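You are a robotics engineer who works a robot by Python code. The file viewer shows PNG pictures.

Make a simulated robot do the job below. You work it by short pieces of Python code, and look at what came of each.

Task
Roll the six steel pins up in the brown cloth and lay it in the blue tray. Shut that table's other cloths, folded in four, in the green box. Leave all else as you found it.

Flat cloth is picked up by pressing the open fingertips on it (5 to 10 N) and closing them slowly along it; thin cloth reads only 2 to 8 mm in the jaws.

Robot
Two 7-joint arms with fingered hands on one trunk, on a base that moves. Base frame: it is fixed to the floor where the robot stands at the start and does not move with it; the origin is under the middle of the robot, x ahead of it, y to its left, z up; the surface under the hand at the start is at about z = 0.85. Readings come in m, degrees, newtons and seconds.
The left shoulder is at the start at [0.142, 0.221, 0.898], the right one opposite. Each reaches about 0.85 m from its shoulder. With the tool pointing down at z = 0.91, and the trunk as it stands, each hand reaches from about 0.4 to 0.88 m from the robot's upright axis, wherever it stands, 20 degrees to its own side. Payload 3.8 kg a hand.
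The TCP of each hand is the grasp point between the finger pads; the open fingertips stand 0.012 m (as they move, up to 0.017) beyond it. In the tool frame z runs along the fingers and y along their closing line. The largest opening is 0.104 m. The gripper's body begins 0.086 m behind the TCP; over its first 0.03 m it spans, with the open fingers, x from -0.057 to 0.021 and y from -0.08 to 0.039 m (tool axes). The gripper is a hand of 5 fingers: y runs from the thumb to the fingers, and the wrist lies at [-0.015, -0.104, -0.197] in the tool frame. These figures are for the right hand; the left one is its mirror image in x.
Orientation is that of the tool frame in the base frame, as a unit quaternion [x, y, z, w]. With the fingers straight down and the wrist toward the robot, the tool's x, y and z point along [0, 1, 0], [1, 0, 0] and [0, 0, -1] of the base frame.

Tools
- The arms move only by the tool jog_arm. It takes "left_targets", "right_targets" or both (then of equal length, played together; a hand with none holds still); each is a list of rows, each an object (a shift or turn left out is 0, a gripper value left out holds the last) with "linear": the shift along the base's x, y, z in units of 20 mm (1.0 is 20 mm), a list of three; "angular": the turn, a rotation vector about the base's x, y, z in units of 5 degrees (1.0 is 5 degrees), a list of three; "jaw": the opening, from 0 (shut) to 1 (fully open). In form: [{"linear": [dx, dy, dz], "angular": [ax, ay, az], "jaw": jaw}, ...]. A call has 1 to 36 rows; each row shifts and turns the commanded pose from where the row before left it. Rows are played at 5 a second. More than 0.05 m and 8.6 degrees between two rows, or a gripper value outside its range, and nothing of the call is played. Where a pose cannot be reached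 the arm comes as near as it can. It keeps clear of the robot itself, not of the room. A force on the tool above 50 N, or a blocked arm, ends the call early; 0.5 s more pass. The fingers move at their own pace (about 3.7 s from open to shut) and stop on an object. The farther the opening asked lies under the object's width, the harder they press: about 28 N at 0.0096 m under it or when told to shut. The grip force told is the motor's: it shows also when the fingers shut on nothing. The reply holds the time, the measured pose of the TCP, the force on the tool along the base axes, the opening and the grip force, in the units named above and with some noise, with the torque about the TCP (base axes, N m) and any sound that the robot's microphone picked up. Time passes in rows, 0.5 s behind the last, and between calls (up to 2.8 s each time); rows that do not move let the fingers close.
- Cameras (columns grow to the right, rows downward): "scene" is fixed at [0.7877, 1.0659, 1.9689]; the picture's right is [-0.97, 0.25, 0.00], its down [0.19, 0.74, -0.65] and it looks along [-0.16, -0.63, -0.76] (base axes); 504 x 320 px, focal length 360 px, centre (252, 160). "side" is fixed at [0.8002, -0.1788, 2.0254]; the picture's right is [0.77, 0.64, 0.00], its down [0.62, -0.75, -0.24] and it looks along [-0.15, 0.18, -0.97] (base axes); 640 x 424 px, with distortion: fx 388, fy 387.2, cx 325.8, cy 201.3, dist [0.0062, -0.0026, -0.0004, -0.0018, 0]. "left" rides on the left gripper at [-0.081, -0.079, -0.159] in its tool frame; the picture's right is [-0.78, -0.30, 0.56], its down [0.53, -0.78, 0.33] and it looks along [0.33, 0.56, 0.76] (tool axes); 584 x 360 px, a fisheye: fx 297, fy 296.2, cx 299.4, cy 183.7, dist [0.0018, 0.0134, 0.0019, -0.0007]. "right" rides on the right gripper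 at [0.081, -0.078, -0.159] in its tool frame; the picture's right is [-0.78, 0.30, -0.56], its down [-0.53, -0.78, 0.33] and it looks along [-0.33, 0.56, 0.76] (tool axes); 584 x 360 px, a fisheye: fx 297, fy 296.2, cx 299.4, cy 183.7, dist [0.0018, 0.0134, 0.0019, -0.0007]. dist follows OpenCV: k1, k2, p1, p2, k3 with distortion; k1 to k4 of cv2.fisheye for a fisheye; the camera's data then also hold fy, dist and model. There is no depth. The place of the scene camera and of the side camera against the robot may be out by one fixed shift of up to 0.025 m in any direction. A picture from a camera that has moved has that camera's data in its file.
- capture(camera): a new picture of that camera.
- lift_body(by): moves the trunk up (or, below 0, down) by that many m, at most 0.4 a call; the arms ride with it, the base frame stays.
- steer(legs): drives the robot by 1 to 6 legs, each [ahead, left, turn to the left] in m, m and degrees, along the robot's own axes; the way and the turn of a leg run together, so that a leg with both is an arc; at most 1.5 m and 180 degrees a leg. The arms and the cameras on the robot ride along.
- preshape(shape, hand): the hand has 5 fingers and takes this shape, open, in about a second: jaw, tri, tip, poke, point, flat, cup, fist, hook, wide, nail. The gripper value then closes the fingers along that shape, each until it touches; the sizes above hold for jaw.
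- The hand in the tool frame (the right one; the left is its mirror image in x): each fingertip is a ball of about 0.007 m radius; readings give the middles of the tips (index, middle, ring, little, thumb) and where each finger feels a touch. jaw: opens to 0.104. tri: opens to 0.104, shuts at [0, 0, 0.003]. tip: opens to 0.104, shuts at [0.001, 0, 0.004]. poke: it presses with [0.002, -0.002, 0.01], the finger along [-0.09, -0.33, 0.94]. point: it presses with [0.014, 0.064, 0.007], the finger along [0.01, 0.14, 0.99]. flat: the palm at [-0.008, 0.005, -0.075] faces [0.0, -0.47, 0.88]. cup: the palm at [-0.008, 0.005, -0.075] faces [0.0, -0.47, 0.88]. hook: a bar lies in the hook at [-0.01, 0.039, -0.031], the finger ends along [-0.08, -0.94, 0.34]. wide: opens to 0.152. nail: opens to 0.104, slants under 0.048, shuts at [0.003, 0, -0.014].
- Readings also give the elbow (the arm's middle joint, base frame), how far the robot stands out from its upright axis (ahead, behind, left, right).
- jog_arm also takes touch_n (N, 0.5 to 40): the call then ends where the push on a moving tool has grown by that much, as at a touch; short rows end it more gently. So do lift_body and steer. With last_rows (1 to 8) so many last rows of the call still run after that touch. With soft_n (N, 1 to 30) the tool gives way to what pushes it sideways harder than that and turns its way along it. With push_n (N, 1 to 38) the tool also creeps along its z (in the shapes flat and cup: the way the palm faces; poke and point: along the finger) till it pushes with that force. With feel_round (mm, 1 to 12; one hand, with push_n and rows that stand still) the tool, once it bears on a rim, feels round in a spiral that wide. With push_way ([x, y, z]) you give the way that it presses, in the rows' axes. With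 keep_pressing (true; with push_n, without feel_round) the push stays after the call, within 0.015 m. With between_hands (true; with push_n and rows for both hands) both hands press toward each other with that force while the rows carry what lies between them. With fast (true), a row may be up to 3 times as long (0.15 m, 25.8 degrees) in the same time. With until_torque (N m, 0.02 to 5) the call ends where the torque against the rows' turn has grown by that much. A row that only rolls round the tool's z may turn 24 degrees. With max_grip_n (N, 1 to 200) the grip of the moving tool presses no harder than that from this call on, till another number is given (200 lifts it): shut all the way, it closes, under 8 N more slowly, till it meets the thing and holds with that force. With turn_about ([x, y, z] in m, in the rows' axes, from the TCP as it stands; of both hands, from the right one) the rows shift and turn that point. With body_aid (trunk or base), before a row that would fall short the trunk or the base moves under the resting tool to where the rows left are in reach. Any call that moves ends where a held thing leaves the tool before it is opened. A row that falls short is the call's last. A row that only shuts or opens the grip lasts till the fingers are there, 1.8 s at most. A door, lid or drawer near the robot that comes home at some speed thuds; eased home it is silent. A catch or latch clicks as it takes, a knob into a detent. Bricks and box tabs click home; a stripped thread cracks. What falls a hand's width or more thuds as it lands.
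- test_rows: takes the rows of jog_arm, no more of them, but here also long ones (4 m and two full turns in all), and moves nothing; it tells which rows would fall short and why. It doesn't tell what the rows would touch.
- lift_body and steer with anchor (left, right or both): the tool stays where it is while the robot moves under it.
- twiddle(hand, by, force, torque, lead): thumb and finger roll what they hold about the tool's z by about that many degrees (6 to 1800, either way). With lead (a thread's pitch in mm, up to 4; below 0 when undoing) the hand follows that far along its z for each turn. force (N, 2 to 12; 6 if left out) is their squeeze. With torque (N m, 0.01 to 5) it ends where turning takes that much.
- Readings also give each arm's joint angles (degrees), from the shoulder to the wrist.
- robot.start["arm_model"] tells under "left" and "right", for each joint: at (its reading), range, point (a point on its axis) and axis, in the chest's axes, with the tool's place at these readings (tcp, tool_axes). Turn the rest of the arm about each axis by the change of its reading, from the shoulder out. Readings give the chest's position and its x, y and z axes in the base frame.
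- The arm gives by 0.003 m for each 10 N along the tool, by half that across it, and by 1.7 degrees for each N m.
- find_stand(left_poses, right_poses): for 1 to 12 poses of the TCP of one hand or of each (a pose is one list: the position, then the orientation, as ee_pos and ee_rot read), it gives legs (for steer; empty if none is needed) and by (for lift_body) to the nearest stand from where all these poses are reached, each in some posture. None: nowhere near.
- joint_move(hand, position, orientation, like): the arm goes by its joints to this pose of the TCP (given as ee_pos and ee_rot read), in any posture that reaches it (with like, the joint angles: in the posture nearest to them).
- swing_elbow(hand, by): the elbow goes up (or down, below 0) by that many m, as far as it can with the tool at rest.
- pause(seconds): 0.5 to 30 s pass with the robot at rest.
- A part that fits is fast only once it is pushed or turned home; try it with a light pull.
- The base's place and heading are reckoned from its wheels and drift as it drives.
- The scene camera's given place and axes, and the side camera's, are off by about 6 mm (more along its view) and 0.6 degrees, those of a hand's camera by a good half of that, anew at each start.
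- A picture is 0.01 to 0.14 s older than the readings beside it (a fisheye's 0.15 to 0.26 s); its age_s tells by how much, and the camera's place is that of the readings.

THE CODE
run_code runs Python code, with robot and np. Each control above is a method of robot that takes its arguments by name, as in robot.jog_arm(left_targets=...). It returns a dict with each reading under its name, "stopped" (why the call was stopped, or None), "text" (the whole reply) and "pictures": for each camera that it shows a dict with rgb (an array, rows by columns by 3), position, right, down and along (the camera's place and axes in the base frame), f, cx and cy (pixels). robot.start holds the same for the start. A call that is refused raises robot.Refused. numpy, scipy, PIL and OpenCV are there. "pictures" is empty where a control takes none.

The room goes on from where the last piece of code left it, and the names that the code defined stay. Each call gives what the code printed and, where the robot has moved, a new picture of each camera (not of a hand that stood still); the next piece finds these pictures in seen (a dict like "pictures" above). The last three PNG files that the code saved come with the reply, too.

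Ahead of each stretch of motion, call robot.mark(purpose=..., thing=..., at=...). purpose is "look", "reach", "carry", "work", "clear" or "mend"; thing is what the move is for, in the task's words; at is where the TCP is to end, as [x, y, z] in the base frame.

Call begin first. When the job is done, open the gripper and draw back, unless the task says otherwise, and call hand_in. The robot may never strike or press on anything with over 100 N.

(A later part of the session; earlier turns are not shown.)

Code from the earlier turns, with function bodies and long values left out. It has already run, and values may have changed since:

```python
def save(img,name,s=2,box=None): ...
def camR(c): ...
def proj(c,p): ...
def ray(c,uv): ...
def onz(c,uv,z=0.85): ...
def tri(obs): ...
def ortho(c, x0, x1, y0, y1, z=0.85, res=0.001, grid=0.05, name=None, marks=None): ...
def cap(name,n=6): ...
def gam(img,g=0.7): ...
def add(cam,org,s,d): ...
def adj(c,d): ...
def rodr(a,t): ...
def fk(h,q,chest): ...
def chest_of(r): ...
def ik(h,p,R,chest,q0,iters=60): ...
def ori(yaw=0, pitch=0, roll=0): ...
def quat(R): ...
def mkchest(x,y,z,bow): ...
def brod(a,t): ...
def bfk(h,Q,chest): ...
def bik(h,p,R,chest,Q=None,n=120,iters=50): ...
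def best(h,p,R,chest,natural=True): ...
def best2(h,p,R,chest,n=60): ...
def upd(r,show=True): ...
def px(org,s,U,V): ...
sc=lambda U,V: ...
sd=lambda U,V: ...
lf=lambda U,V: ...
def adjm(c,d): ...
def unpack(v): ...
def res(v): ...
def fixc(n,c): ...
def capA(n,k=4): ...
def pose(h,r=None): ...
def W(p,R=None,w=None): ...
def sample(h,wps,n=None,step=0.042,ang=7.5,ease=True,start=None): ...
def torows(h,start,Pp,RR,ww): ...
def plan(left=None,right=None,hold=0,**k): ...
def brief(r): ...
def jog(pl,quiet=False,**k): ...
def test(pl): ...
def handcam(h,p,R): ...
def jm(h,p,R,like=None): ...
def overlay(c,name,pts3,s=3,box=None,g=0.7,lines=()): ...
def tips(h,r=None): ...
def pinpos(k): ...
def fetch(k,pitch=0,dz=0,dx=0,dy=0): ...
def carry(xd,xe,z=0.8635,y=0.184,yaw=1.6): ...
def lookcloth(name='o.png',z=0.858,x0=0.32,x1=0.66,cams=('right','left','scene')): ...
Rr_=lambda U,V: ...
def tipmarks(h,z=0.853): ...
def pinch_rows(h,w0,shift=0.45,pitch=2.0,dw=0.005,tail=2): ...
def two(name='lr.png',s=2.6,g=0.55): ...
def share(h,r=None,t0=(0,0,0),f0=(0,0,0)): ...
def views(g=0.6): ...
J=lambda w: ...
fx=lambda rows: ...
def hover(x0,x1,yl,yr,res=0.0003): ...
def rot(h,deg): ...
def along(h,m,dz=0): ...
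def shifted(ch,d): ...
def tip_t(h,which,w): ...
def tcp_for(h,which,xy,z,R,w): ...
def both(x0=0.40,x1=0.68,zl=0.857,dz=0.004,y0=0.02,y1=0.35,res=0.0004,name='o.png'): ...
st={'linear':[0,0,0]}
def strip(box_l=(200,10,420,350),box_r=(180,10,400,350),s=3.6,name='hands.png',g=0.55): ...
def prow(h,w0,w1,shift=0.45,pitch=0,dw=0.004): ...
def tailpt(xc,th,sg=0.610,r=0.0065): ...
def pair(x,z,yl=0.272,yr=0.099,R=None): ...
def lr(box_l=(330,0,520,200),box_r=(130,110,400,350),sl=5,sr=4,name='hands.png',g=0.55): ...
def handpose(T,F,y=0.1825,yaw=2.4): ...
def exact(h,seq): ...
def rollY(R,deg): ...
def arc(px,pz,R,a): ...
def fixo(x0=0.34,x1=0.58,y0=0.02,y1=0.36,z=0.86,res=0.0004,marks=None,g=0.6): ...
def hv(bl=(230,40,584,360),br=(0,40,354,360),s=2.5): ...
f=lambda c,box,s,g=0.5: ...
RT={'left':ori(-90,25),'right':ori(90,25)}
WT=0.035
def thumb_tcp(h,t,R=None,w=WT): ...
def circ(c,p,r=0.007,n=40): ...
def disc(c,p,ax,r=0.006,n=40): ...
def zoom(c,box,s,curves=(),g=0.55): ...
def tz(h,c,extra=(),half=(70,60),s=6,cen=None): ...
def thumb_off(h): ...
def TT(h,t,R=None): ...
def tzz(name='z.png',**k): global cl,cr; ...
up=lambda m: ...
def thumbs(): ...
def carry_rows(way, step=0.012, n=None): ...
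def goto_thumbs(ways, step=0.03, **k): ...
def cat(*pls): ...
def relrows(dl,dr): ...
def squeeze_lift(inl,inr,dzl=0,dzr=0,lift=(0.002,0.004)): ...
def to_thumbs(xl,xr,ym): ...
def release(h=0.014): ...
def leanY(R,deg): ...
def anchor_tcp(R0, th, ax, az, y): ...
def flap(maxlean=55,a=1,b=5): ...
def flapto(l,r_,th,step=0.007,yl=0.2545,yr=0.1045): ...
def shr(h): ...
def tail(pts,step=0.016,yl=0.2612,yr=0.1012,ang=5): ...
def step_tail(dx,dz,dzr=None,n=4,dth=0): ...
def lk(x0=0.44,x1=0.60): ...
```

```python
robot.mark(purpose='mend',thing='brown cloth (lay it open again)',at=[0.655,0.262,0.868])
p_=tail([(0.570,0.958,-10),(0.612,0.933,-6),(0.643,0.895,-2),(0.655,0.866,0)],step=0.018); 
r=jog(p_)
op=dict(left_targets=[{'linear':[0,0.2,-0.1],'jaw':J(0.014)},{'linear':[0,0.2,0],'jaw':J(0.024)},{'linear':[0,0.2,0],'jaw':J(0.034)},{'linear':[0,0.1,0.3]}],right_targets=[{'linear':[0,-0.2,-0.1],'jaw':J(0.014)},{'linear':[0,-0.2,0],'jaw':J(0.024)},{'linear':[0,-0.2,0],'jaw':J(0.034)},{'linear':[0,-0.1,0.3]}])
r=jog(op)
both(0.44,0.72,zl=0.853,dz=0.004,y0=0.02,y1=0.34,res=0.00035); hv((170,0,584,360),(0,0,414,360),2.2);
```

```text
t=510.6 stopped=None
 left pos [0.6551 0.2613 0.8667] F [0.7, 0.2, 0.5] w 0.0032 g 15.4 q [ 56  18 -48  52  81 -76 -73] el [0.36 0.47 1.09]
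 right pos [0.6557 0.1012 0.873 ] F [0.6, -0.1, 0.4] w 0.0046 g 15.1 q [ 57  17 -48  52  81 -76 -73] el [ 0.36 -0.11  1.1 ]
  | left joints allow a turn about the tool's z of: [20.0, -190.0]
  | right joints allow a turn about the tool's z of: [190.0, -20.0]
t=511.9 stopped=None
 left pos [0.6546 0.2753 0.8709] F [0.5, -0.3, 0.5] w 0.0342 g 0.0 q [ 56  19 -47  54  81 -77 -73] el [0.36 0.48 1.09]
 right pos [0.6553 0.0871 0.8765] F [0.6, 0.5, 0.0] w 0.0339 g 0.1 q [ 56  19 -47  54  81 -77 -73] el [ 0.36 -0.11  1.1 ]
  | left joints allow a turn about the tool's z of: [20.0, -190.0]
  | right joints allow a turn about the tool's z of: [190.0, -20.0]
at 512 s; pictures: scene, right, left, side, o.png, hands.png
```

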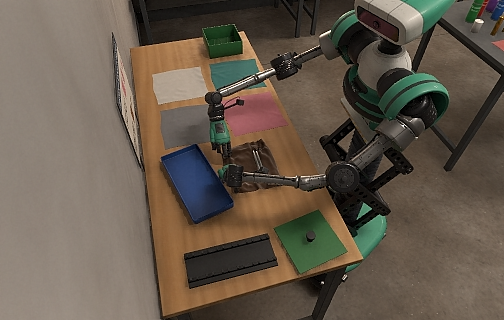

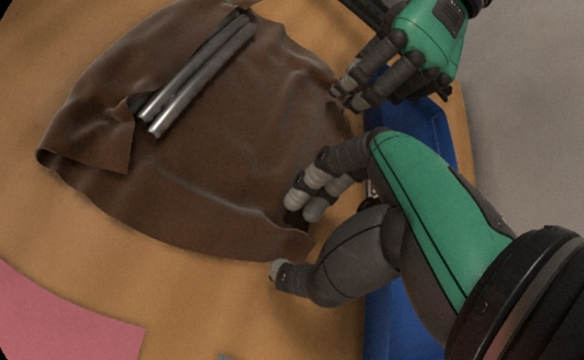

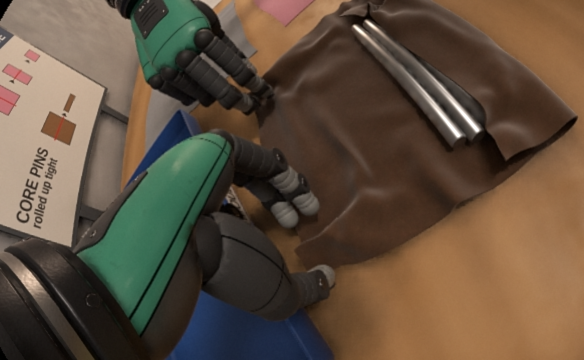

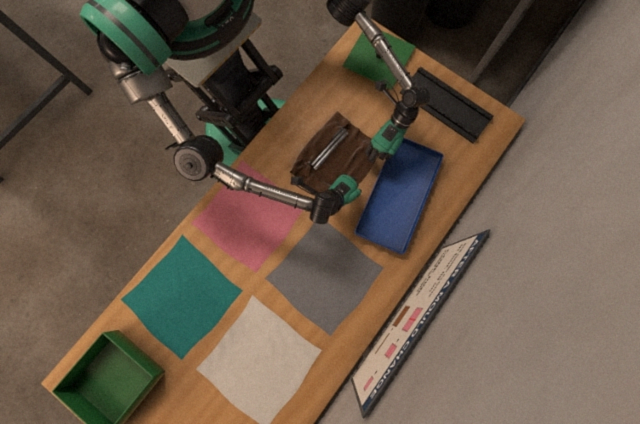

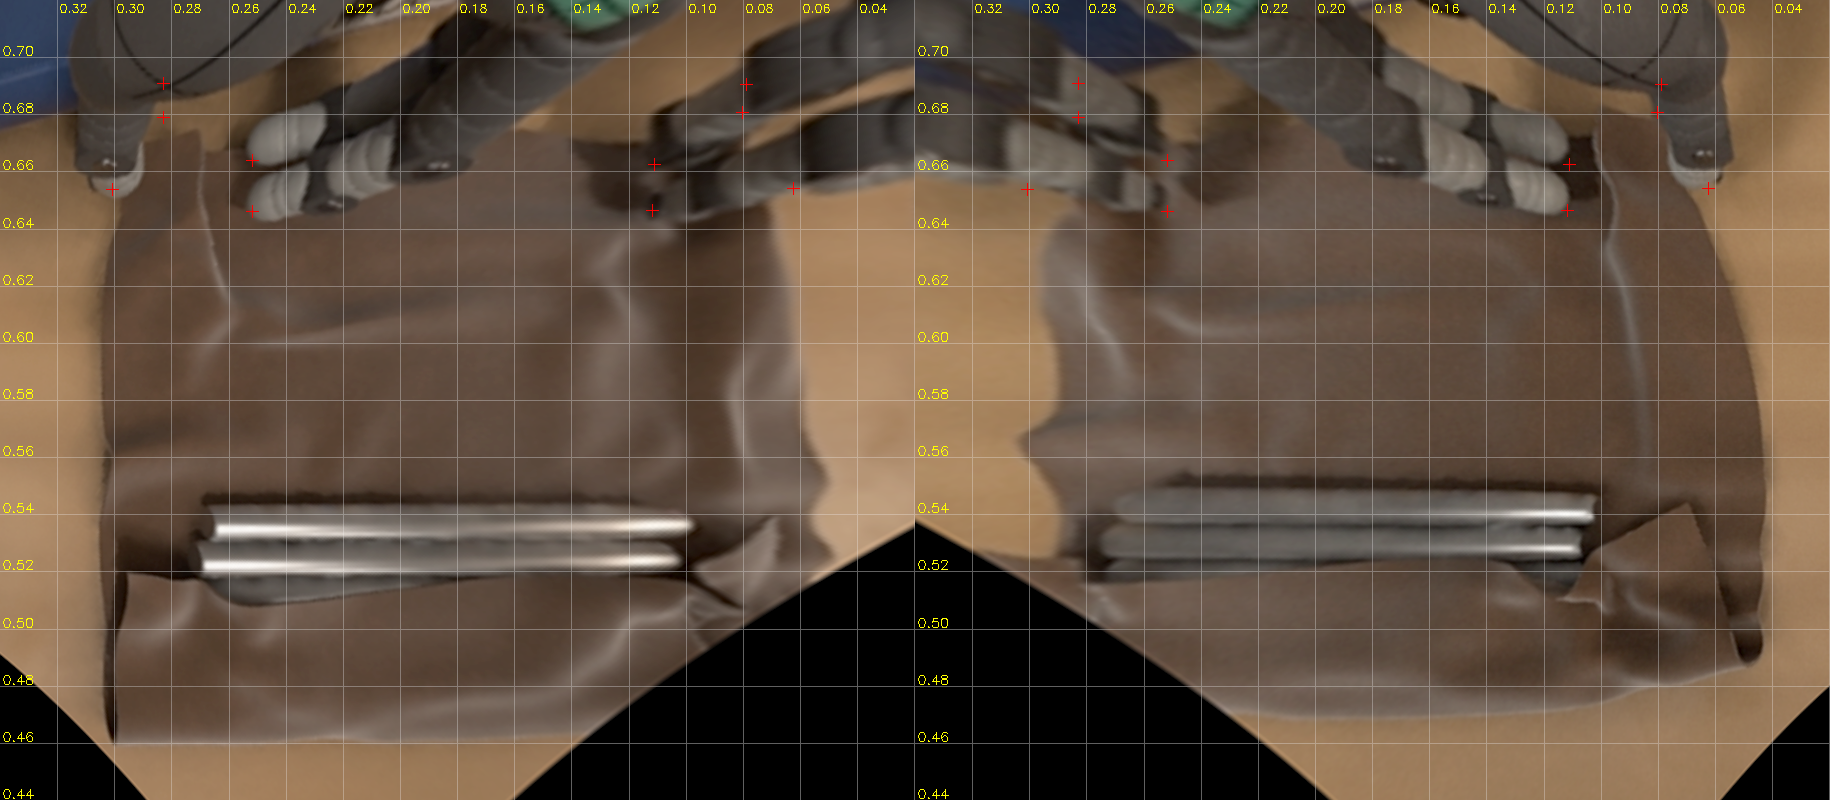

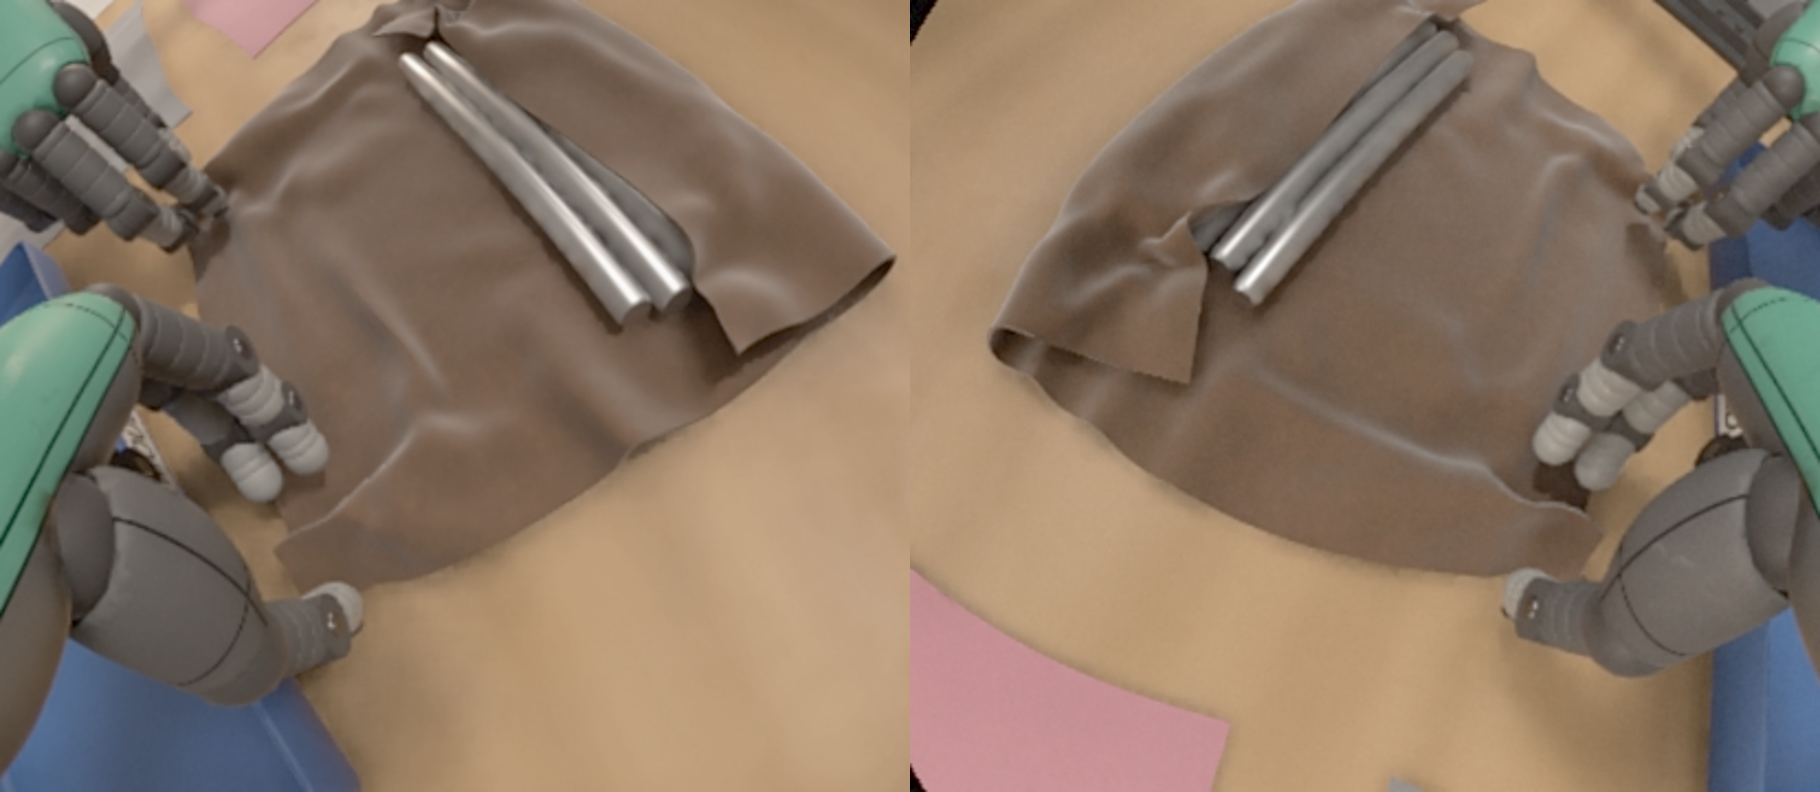

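```python
robot.mark(purpose='mend',thing='brown cloth (brush the flap open)',at=[0.39,0.266,0.875])
yl,yr=0.288,0.083
L=[W([0.62,0.272,0.885],ori(-90,12),WT),W(TT('left',[0.565,yl,0.866]),RT['left']),W(TT('left',[0.54,yl,0.8598])),W(TT('left',[0.49,yl,0.8598])),W(TT('left',[0.455,yl,0.8598]))]
R_=[W([0.625,0.095,0.889],ori(90,12),WT),W(TT('right',[0.580,yr,0.870]),RT['right']),W(TT('right',[0.555,yr,0.8648])),W(TT('right',[0.505,yr,0.8648])),W(TT('right',[0.468,yr,0.8648]))]
p_=plan(left=L,right=R_,step=0.018); print(len(p_['left_targets']),robot.test_rows(**p_)['text'].split('left fingertips')[0])
r=jog(p_)
both(0.38,0.60,zl=0.853,dz=0.004,y0=0.02,y1=0.34,res=0.00035); hv((170,40,584,360),(0,40,414,360),2.2); fixo(0.38,0.60,0.02,0.34,0.856,0.0004);
```

```text
13 every row is in reach

t=515.1 stopped=None
 left pos [0.4548 0.2667 0.8726] F [0.4, -0.3, 0.0] w 0.0347 g 0.1 q [ 12  44 -30 104 103 -63 -76] el [0.18 0.6  1.04]
 right pos [0.4677 0.1053 0.8777] F [0.7, 0.0, 0.1] w 0.0343 g 0.1 q [ 16  42 -32 102 101 -63 -74] el [ 0.19 -0.23  1.03]
  | left joints allow a turn about the tool's z of: [140.0, -160.0]
  | right joints allow a turn about the tool's z of: [160.0, -140.0]
at 515 s; pictures: scene, right, left, side, o.png, hands.png, fo.png
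```

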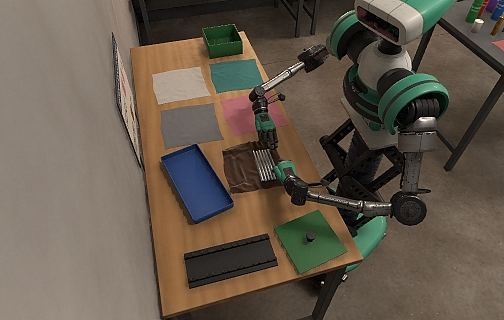

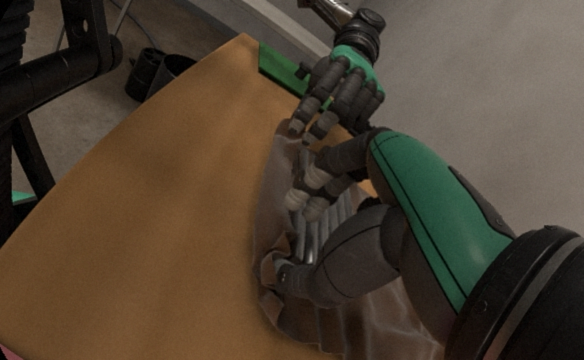

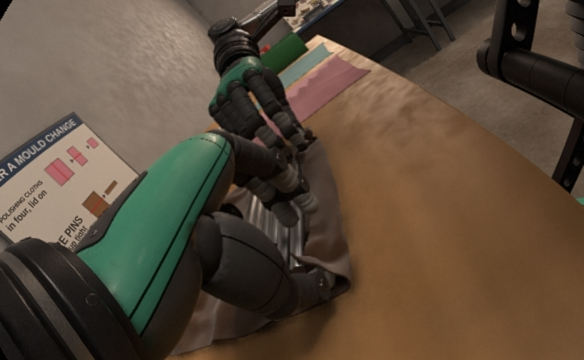

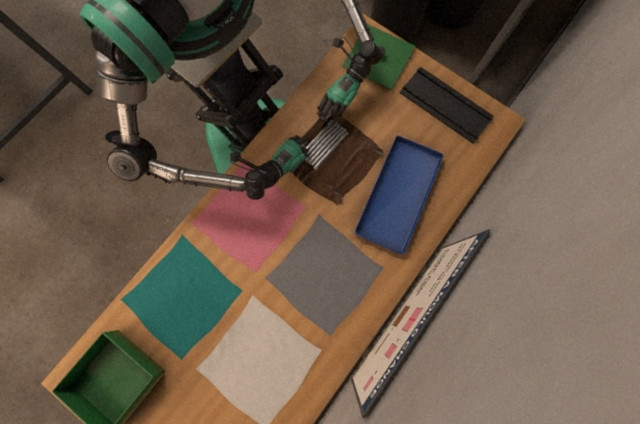

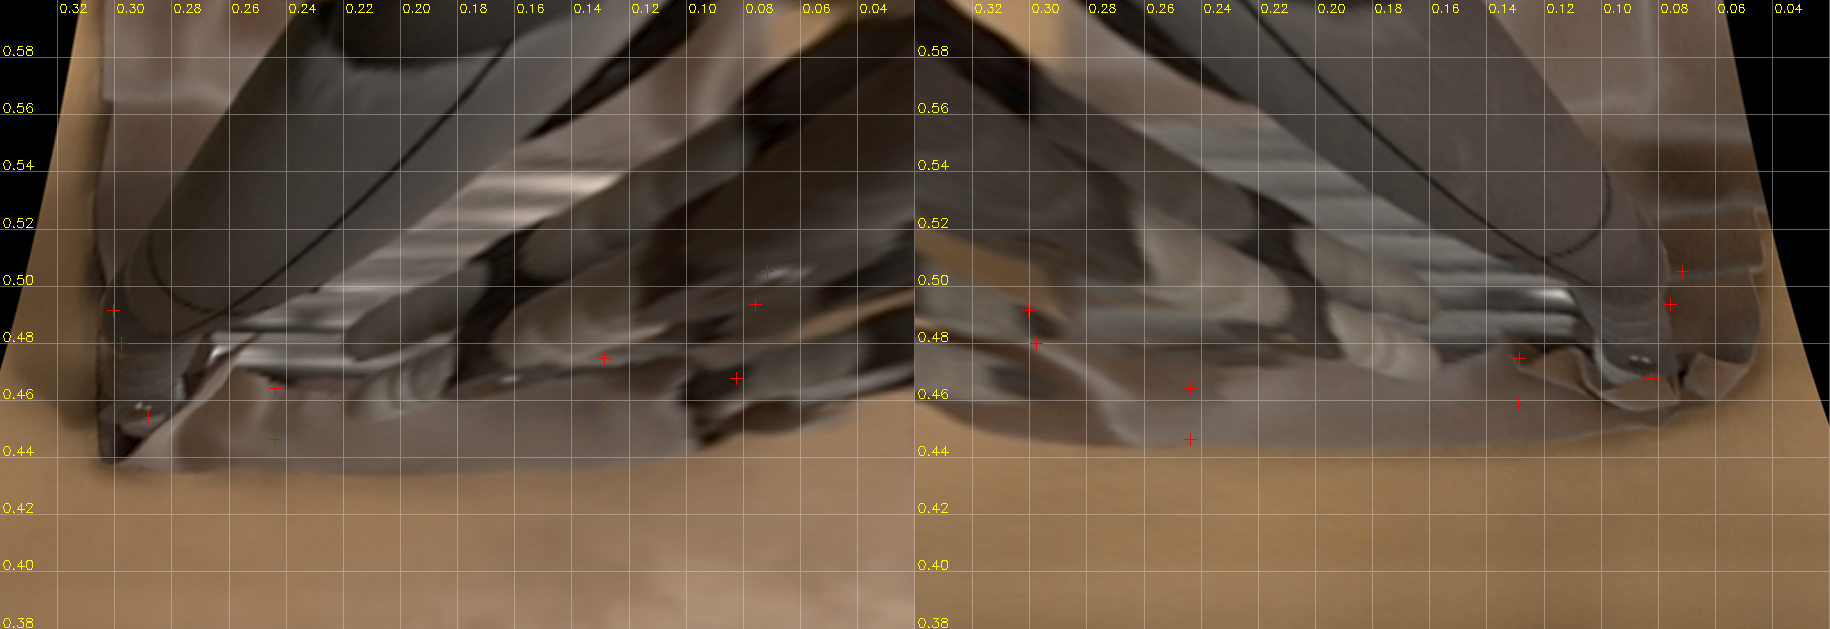

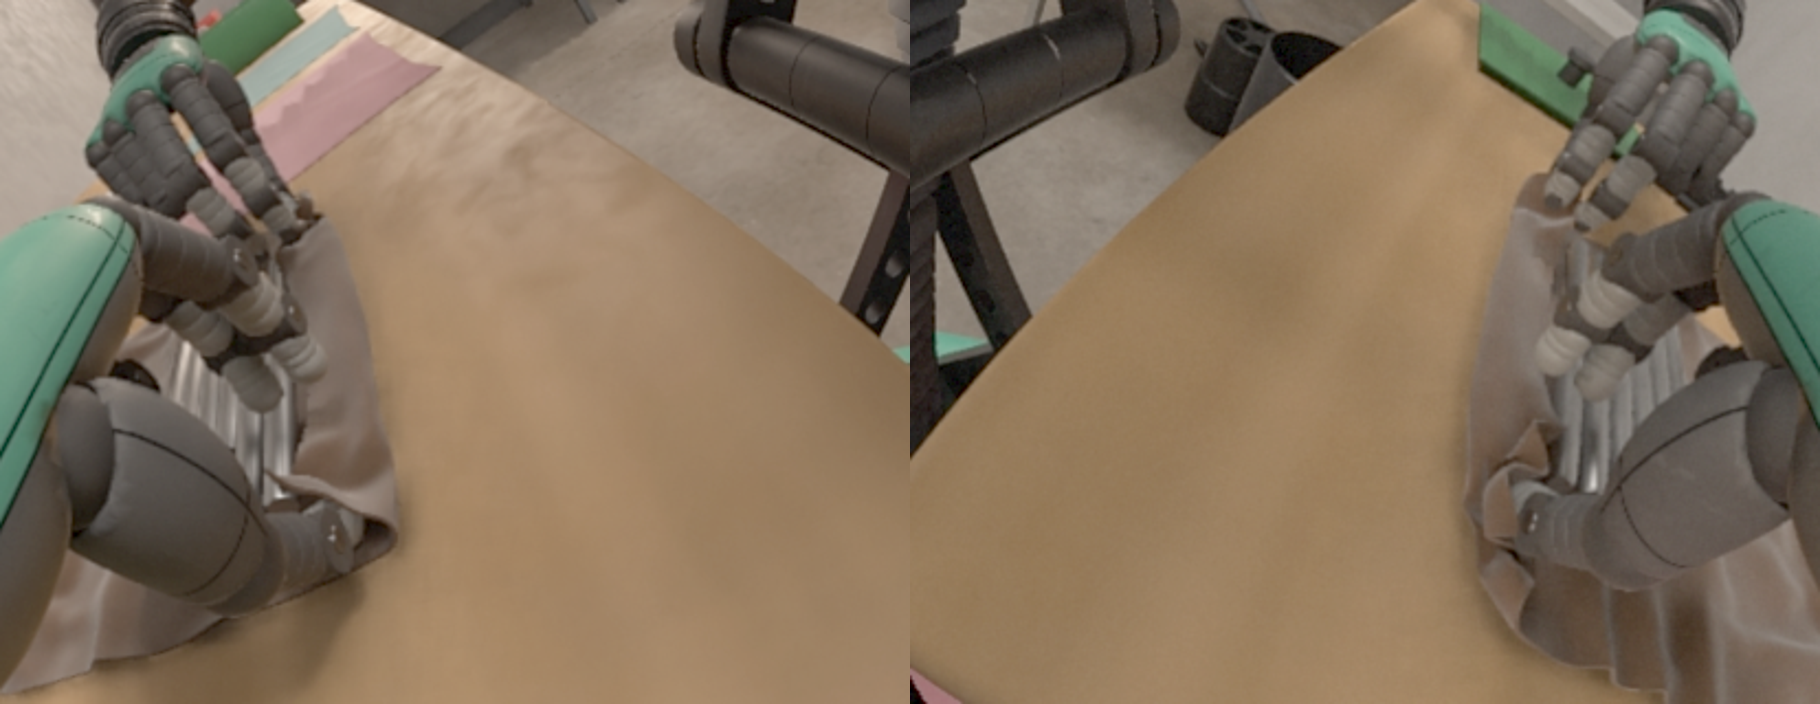

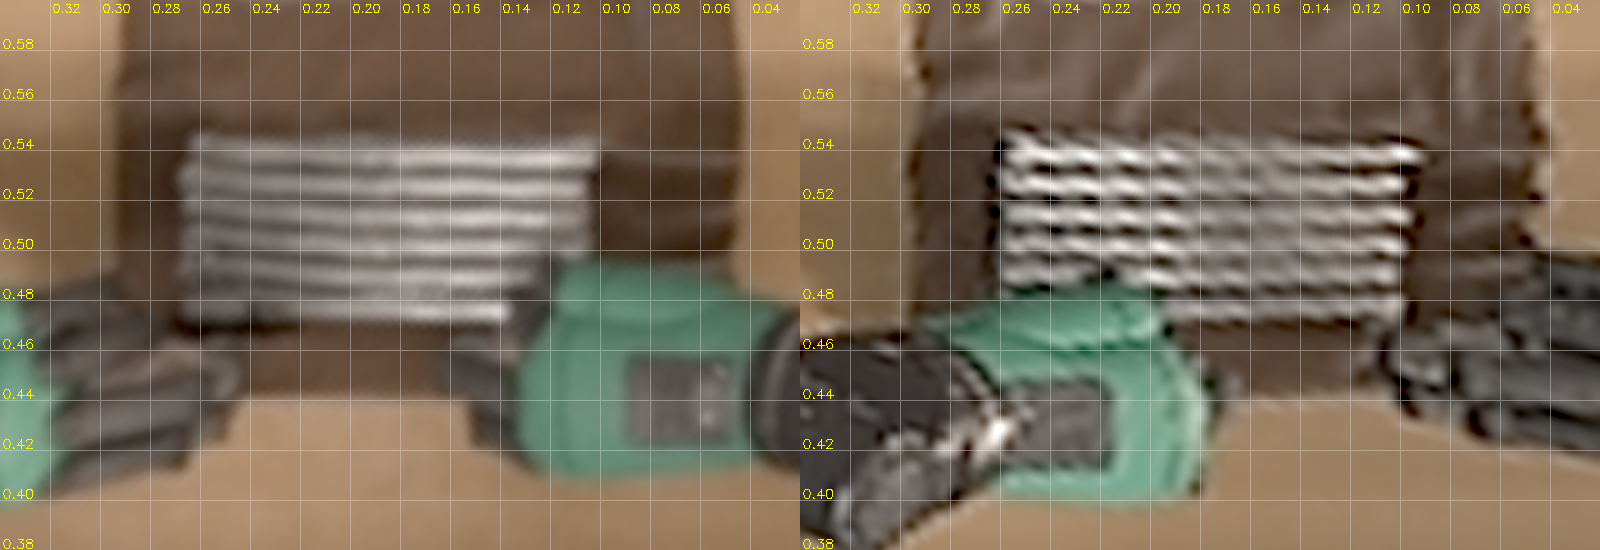

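```python
L=[W(TT('left',[0.440,0.276,0.8598]),RT['left']),W(TT('left',[0.415,0.274,0.8595])),W(TT('left',[0.392,0.280,0.860])),W(TT('left',[0.384,0.283,0.870]))]
R_=[W(TT('right',[0.450,0.083,0.8648]),RT['right']),W(TT('right',[0.425,0.080,0.8645])),W(TT('right',[0.402,0.076,0.865])),W(TT('right',[0.394,0.075,0.875]))]
p_=plan(left=L,right=R_,step=0.013); print(len(p_['left_targets']),robot.test_rows(**p_)['text'].split('left fingertips')[0])
r=jog(p_)
hv((170,40,584,360),(0,40,414,360),2.2); fixo(0.36,0.60,0.02,0.34,0.856,0.0004);
```

```text
8 every row is in reach

t=517.1 stopped=None
 left pos [0.3833 0.2603 0.8835] F [0.3, -0.2, -0.1] w 0.0347 g 0.1 q [  0  54 -27 120 102 -54 -72] el [0.13 0.63 1.06]
 right pos [0.3931 0.0963 0.8886] F [0.6, 0.3, 0.3] w 0.0343 g 0.2 q [  1  53 -26 118 102 -56 -73] el [ 0.14 -0.27  1.06]
  | left joints allow a turn about the tool's z of: [160.0, -130.0]
  | right joints allow a turn about the tool's z of: [140.0, -160.0]
at 517 s; pictures: scene, right, left, side, hands.png, fo.png
```

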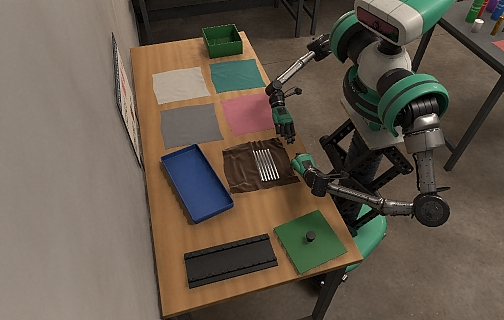

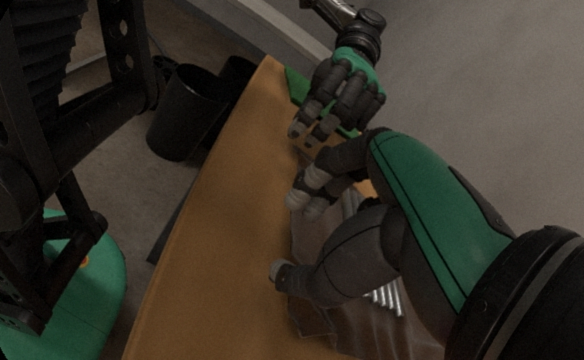

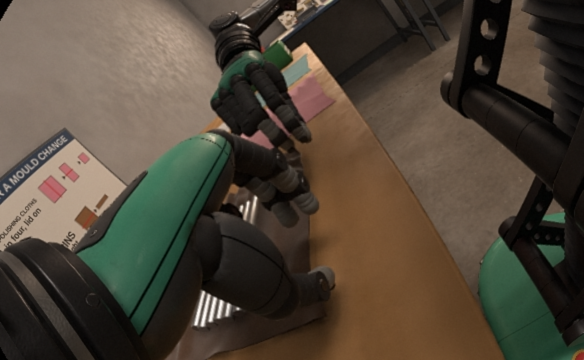

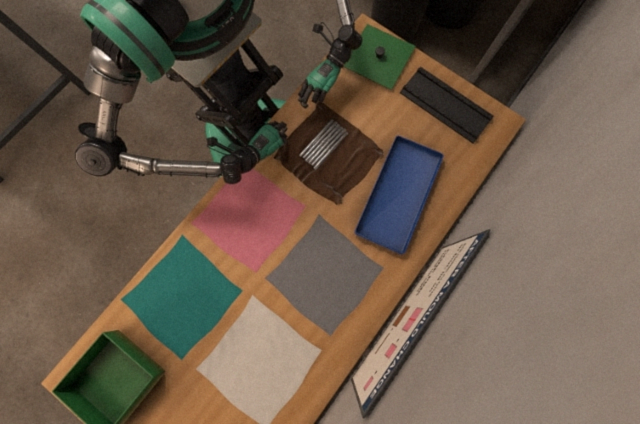

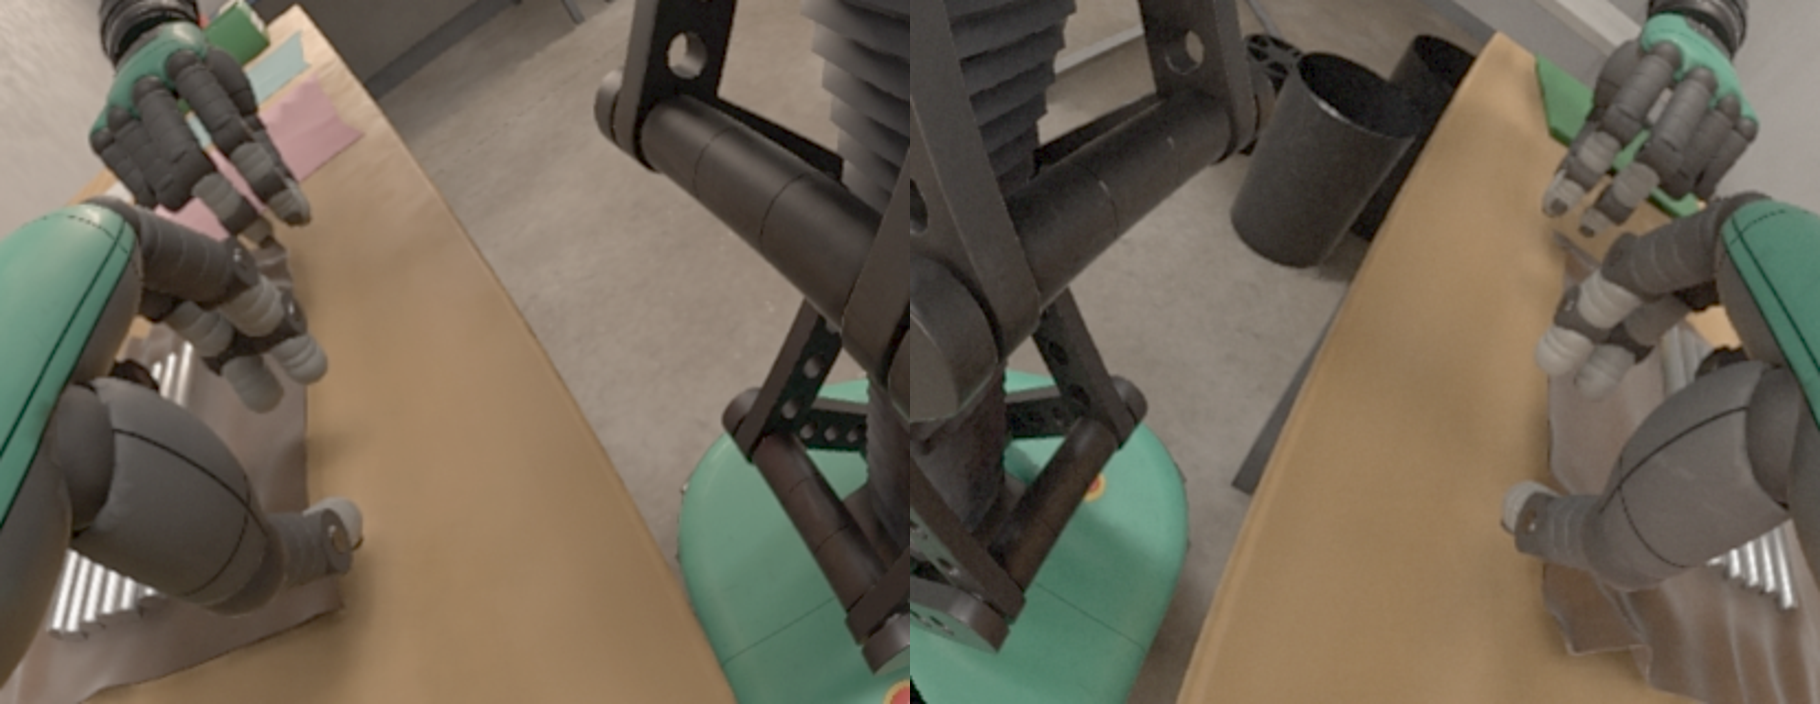

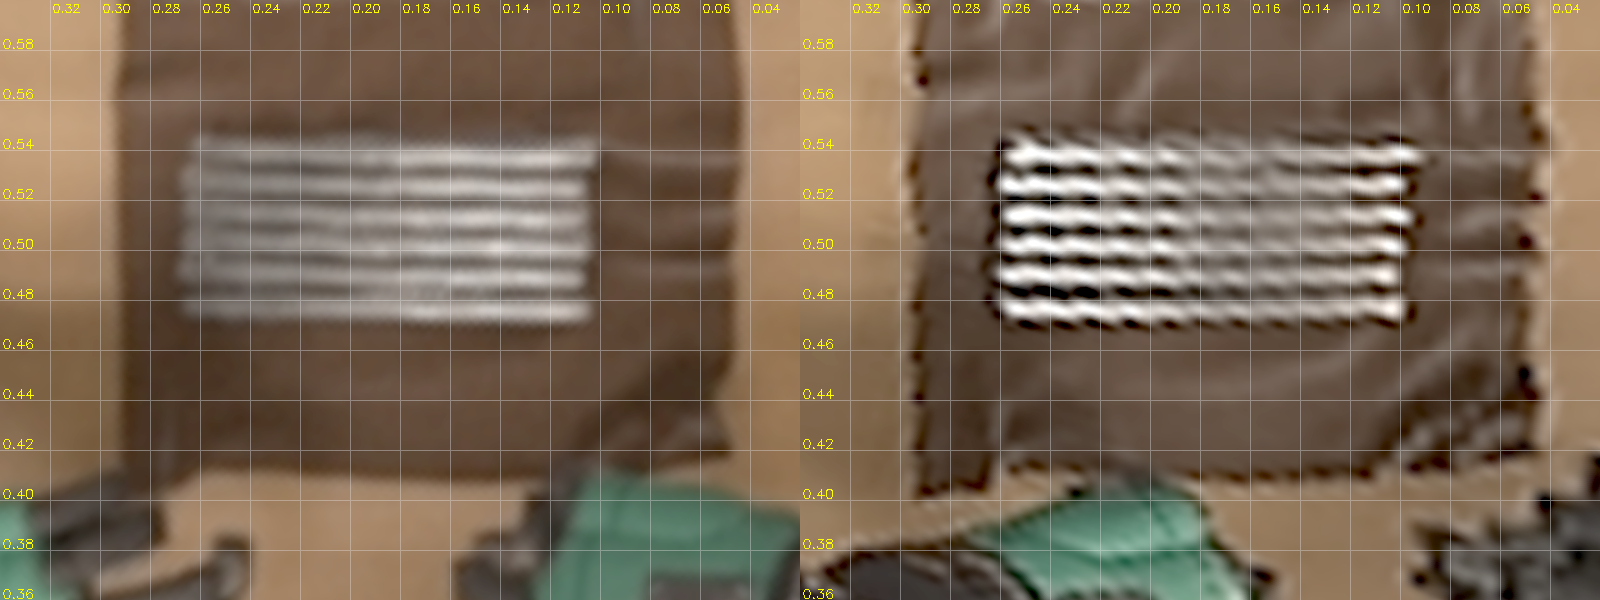

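```python
robot.mark(purpose='reach',thing='steel pin (rear one, to go on top)',at=[0.473,0.262,0.89])
tl=np.array([0.473,0.284,0.876]); tr=np.array([0.481,0.093,0.880])
r=jog(goto_thumbs([(tl+[-0.05,0,0.006],tr+[-0.05,-0.008,0.006]),(tl,tr)],step=0.03))
print(thumbs())
tzz(half=(70,70)); both(0.42,0.58,zl=0.856,dz=0.004,y0=0.04,y1=0.32,res=0.0003);
```

```text
t=518.6 stopped=None
 left pos [0.4744 0.2625 0.889 ] F [0.1, -0.4, 0.1] w 0.0347 g 0.1 q [ 17  44 -31 103 102 -64 -72] el [0.2  0.59 1.04]
 right pos [0.4792 0.1144 0.8928] F [0.8, 0.5, 0.2] w 0.0343 g 0.1 q [ 19  41 -32 102  99 -64 -71] el [ 0.2  -0.22  1.03]
  | left joints allow a turn about the tool's z of: [140.0, -160.0]
  | right joints allow a turn about the tool's z of: [160.0, -140.0]
(array([0.4735, 0.2842, 0.875 ]), array([0.479 , 0.0914, 0.8785]))
at 519 s; pictures: scene, right, left, side, z.png, o.png
```

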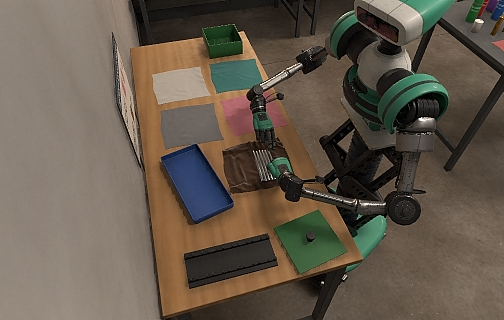

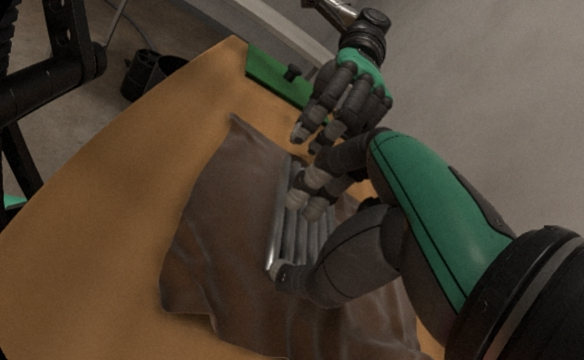

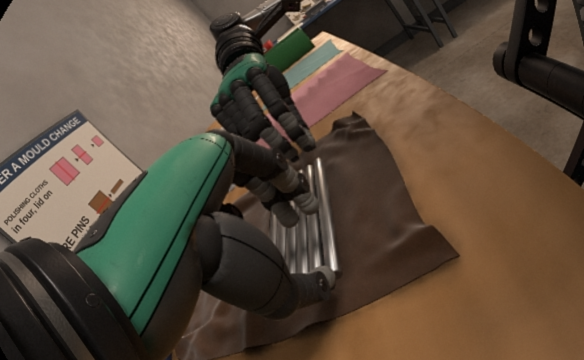

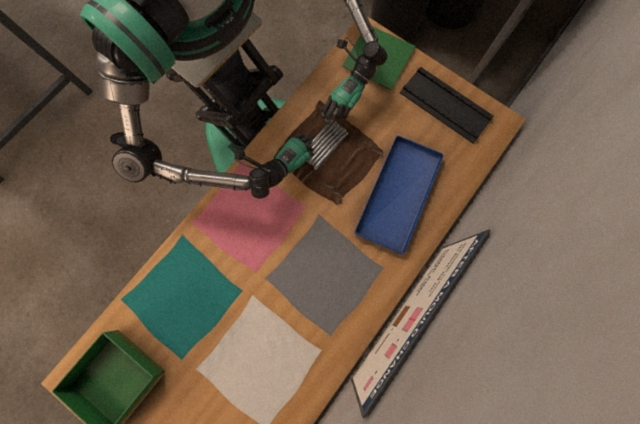

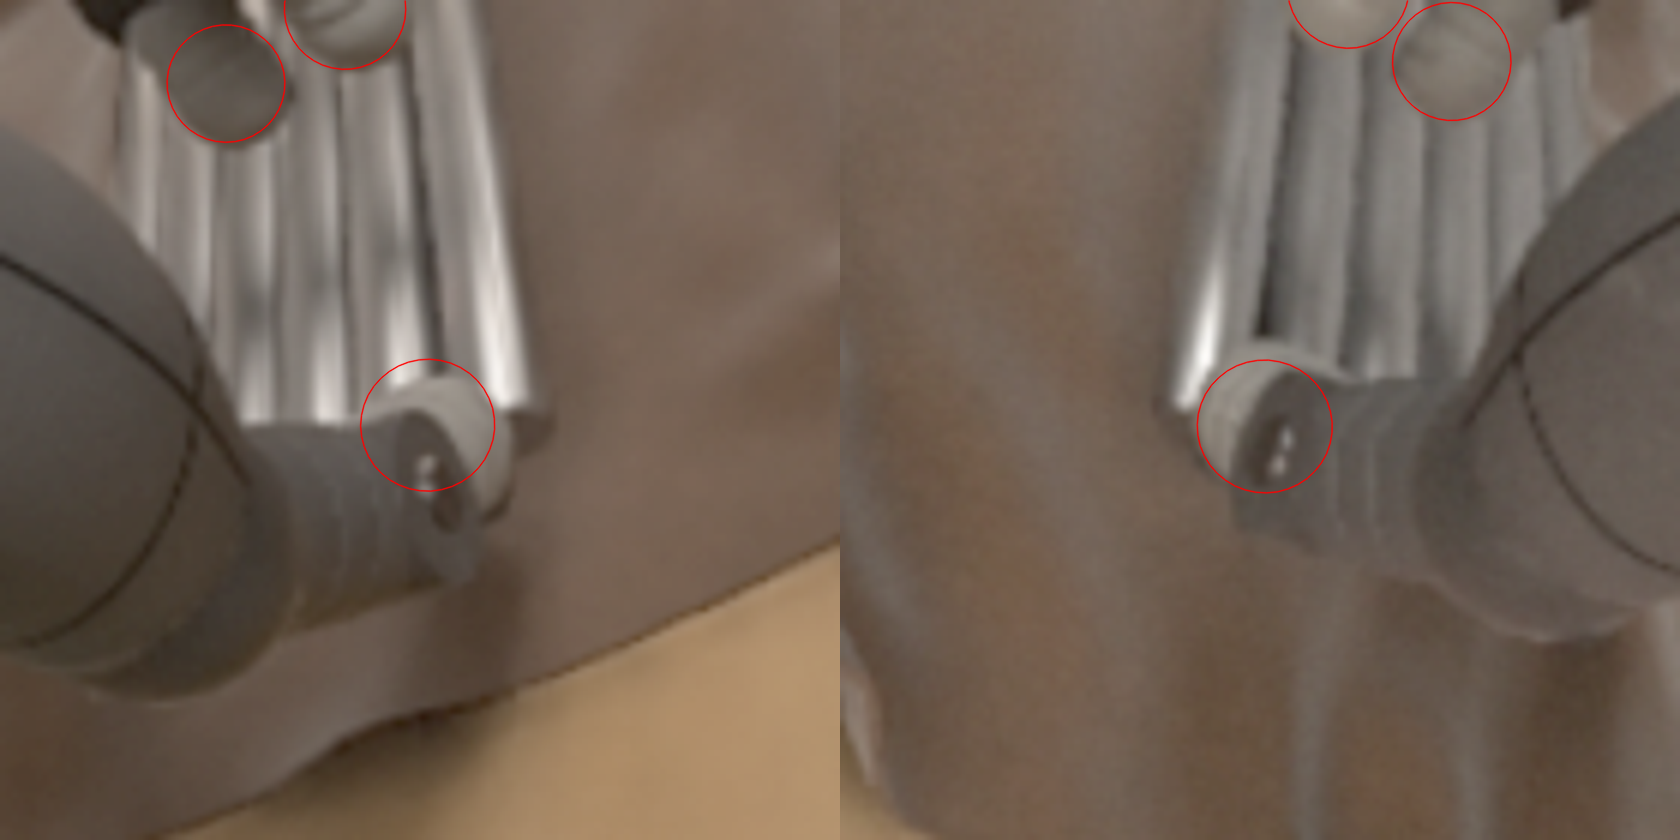

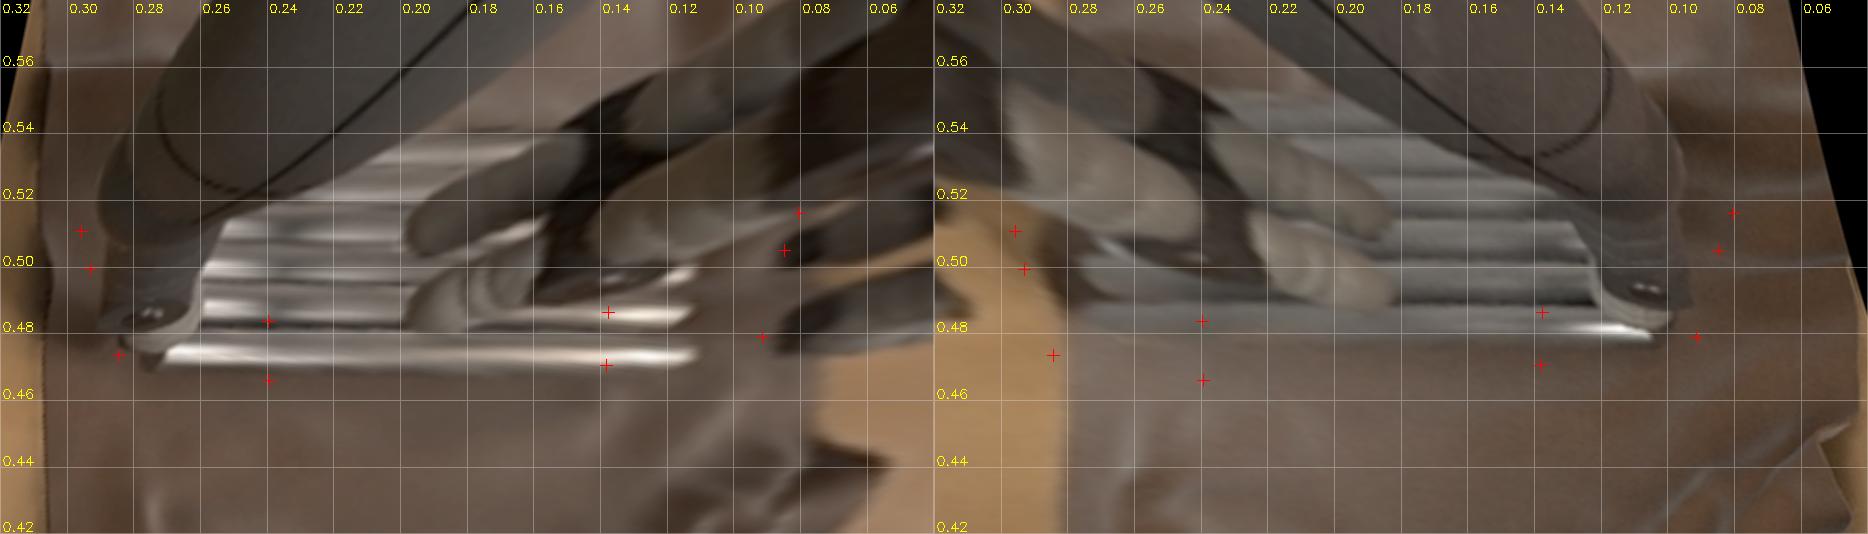

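```python
r=jog(goto_thumbs([([0.4750,0.2830,0.8580],[0.4830,0.0945,0.8640])],step=0.008),touch_n=2.5,quiet=True)
print(r['stopped'],thumbs(),r['left_force'],r['right_force'])
if r['stopped'] is None:
    robot.mark(purpose='carry',thing='steel pin (onto the pile on the brown cloth)',at=[0.531,0.253,0.882])
    r=squeeze_lift(0.006,0.005,0,0,lift=(0.002,0.004,0.005)); print(thumbs())
    ok=r['left_force'][1]>3.5 and r['right_force'][1]<-3.5
    if ok:
        dx,dy,da=to_thumbs(0.5305,0.5375,0.1865); print(dx,dy,da)
        r=jog(carry_rows([([dx*0.1,0,0.005],0),([dx*0.7,dy*0.9,0.0075],da*0.9),([dx,dy,0.0035],da)],step=0.012),push_n=5.5,between_hands=True)
print(thumbs())
tzz(); both(0.44,0.60,zl=0.856,dz=0.004,y0=0.04,y1=0.32,res=0.0003);
```

```text
None (array([0.4738, 0.2835, 0.8575]), array([0.4815, 0.0941, 0.8629])) [0.2, -0.1, -0.2] [0.5, 0.3, 0.8]
t=522.5 stopped=None
 left pos [0.4751 0.2517 0.8822] F [0.2, 6.9, -0.9] w 0.0358 g 0.0 q [ 18  42 -32 102 100 -63 -72] el [0.2  0.58 1.03]
 right pos [0.482  0.1248 0.8869] F [0.6, -6.9, -0.4] w 0.0351 g 0.0 q [ 20  39 -33 101  98 -64 -70] el [ 0.21 -0.21  1.03]
  | left_touch: [-, -, -, -, [0.0009, -0.0218, 0.0065]]
  | right_touch: [-, -, -, -, [-0.0002, -0.0215, 0.0065]]
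  | left joints allow a turn about the tool's z of: [140.0, -160.0]
  | right joints allow a turn about the tool's z of: [160.0, -140.0]
(array([0.4748, 0.2749, 0.8683]), array([0.4826, 0.1018, 0.8735]))
0.05527376994111999 -0.0018624434175307514 -0.25920754317620087
t=524.4 stopped=None
 left pos [0.5316 0.2525 0.8856] F [0.1, 7.5, -0.9] w 0.0340 g 0.1 q [ 27  35 -33  89 100 -68 -75] el [0.24 0.56 1.03]
 right pos [0.5374 0.1201 0.8903] F [0.5, -7.3, -0.5] w 0.0349 g 0.0 q [ 29  33 -34  88  99 -69 -74] el [ 0.25 -0.18  1.03]
  | left_touch: [-, -, -, -, [0.0008, -0.02, 0.0057]]
  | right_touch: [-, -, -, -, [-0.0001, -0.0195, 0.0047]]
  | left joints allow a turn about the tool's z of: [120.0, -160.0]
  | right joints allow a turn about the tool's z of: [160.0, -120.0]
(array([0.5317, 0.2746, 0.8731]), array([0.5373, 0.0997, 0.8777]))
at 524 s; pictures: scene, right, left, side, z.png, o.png
```

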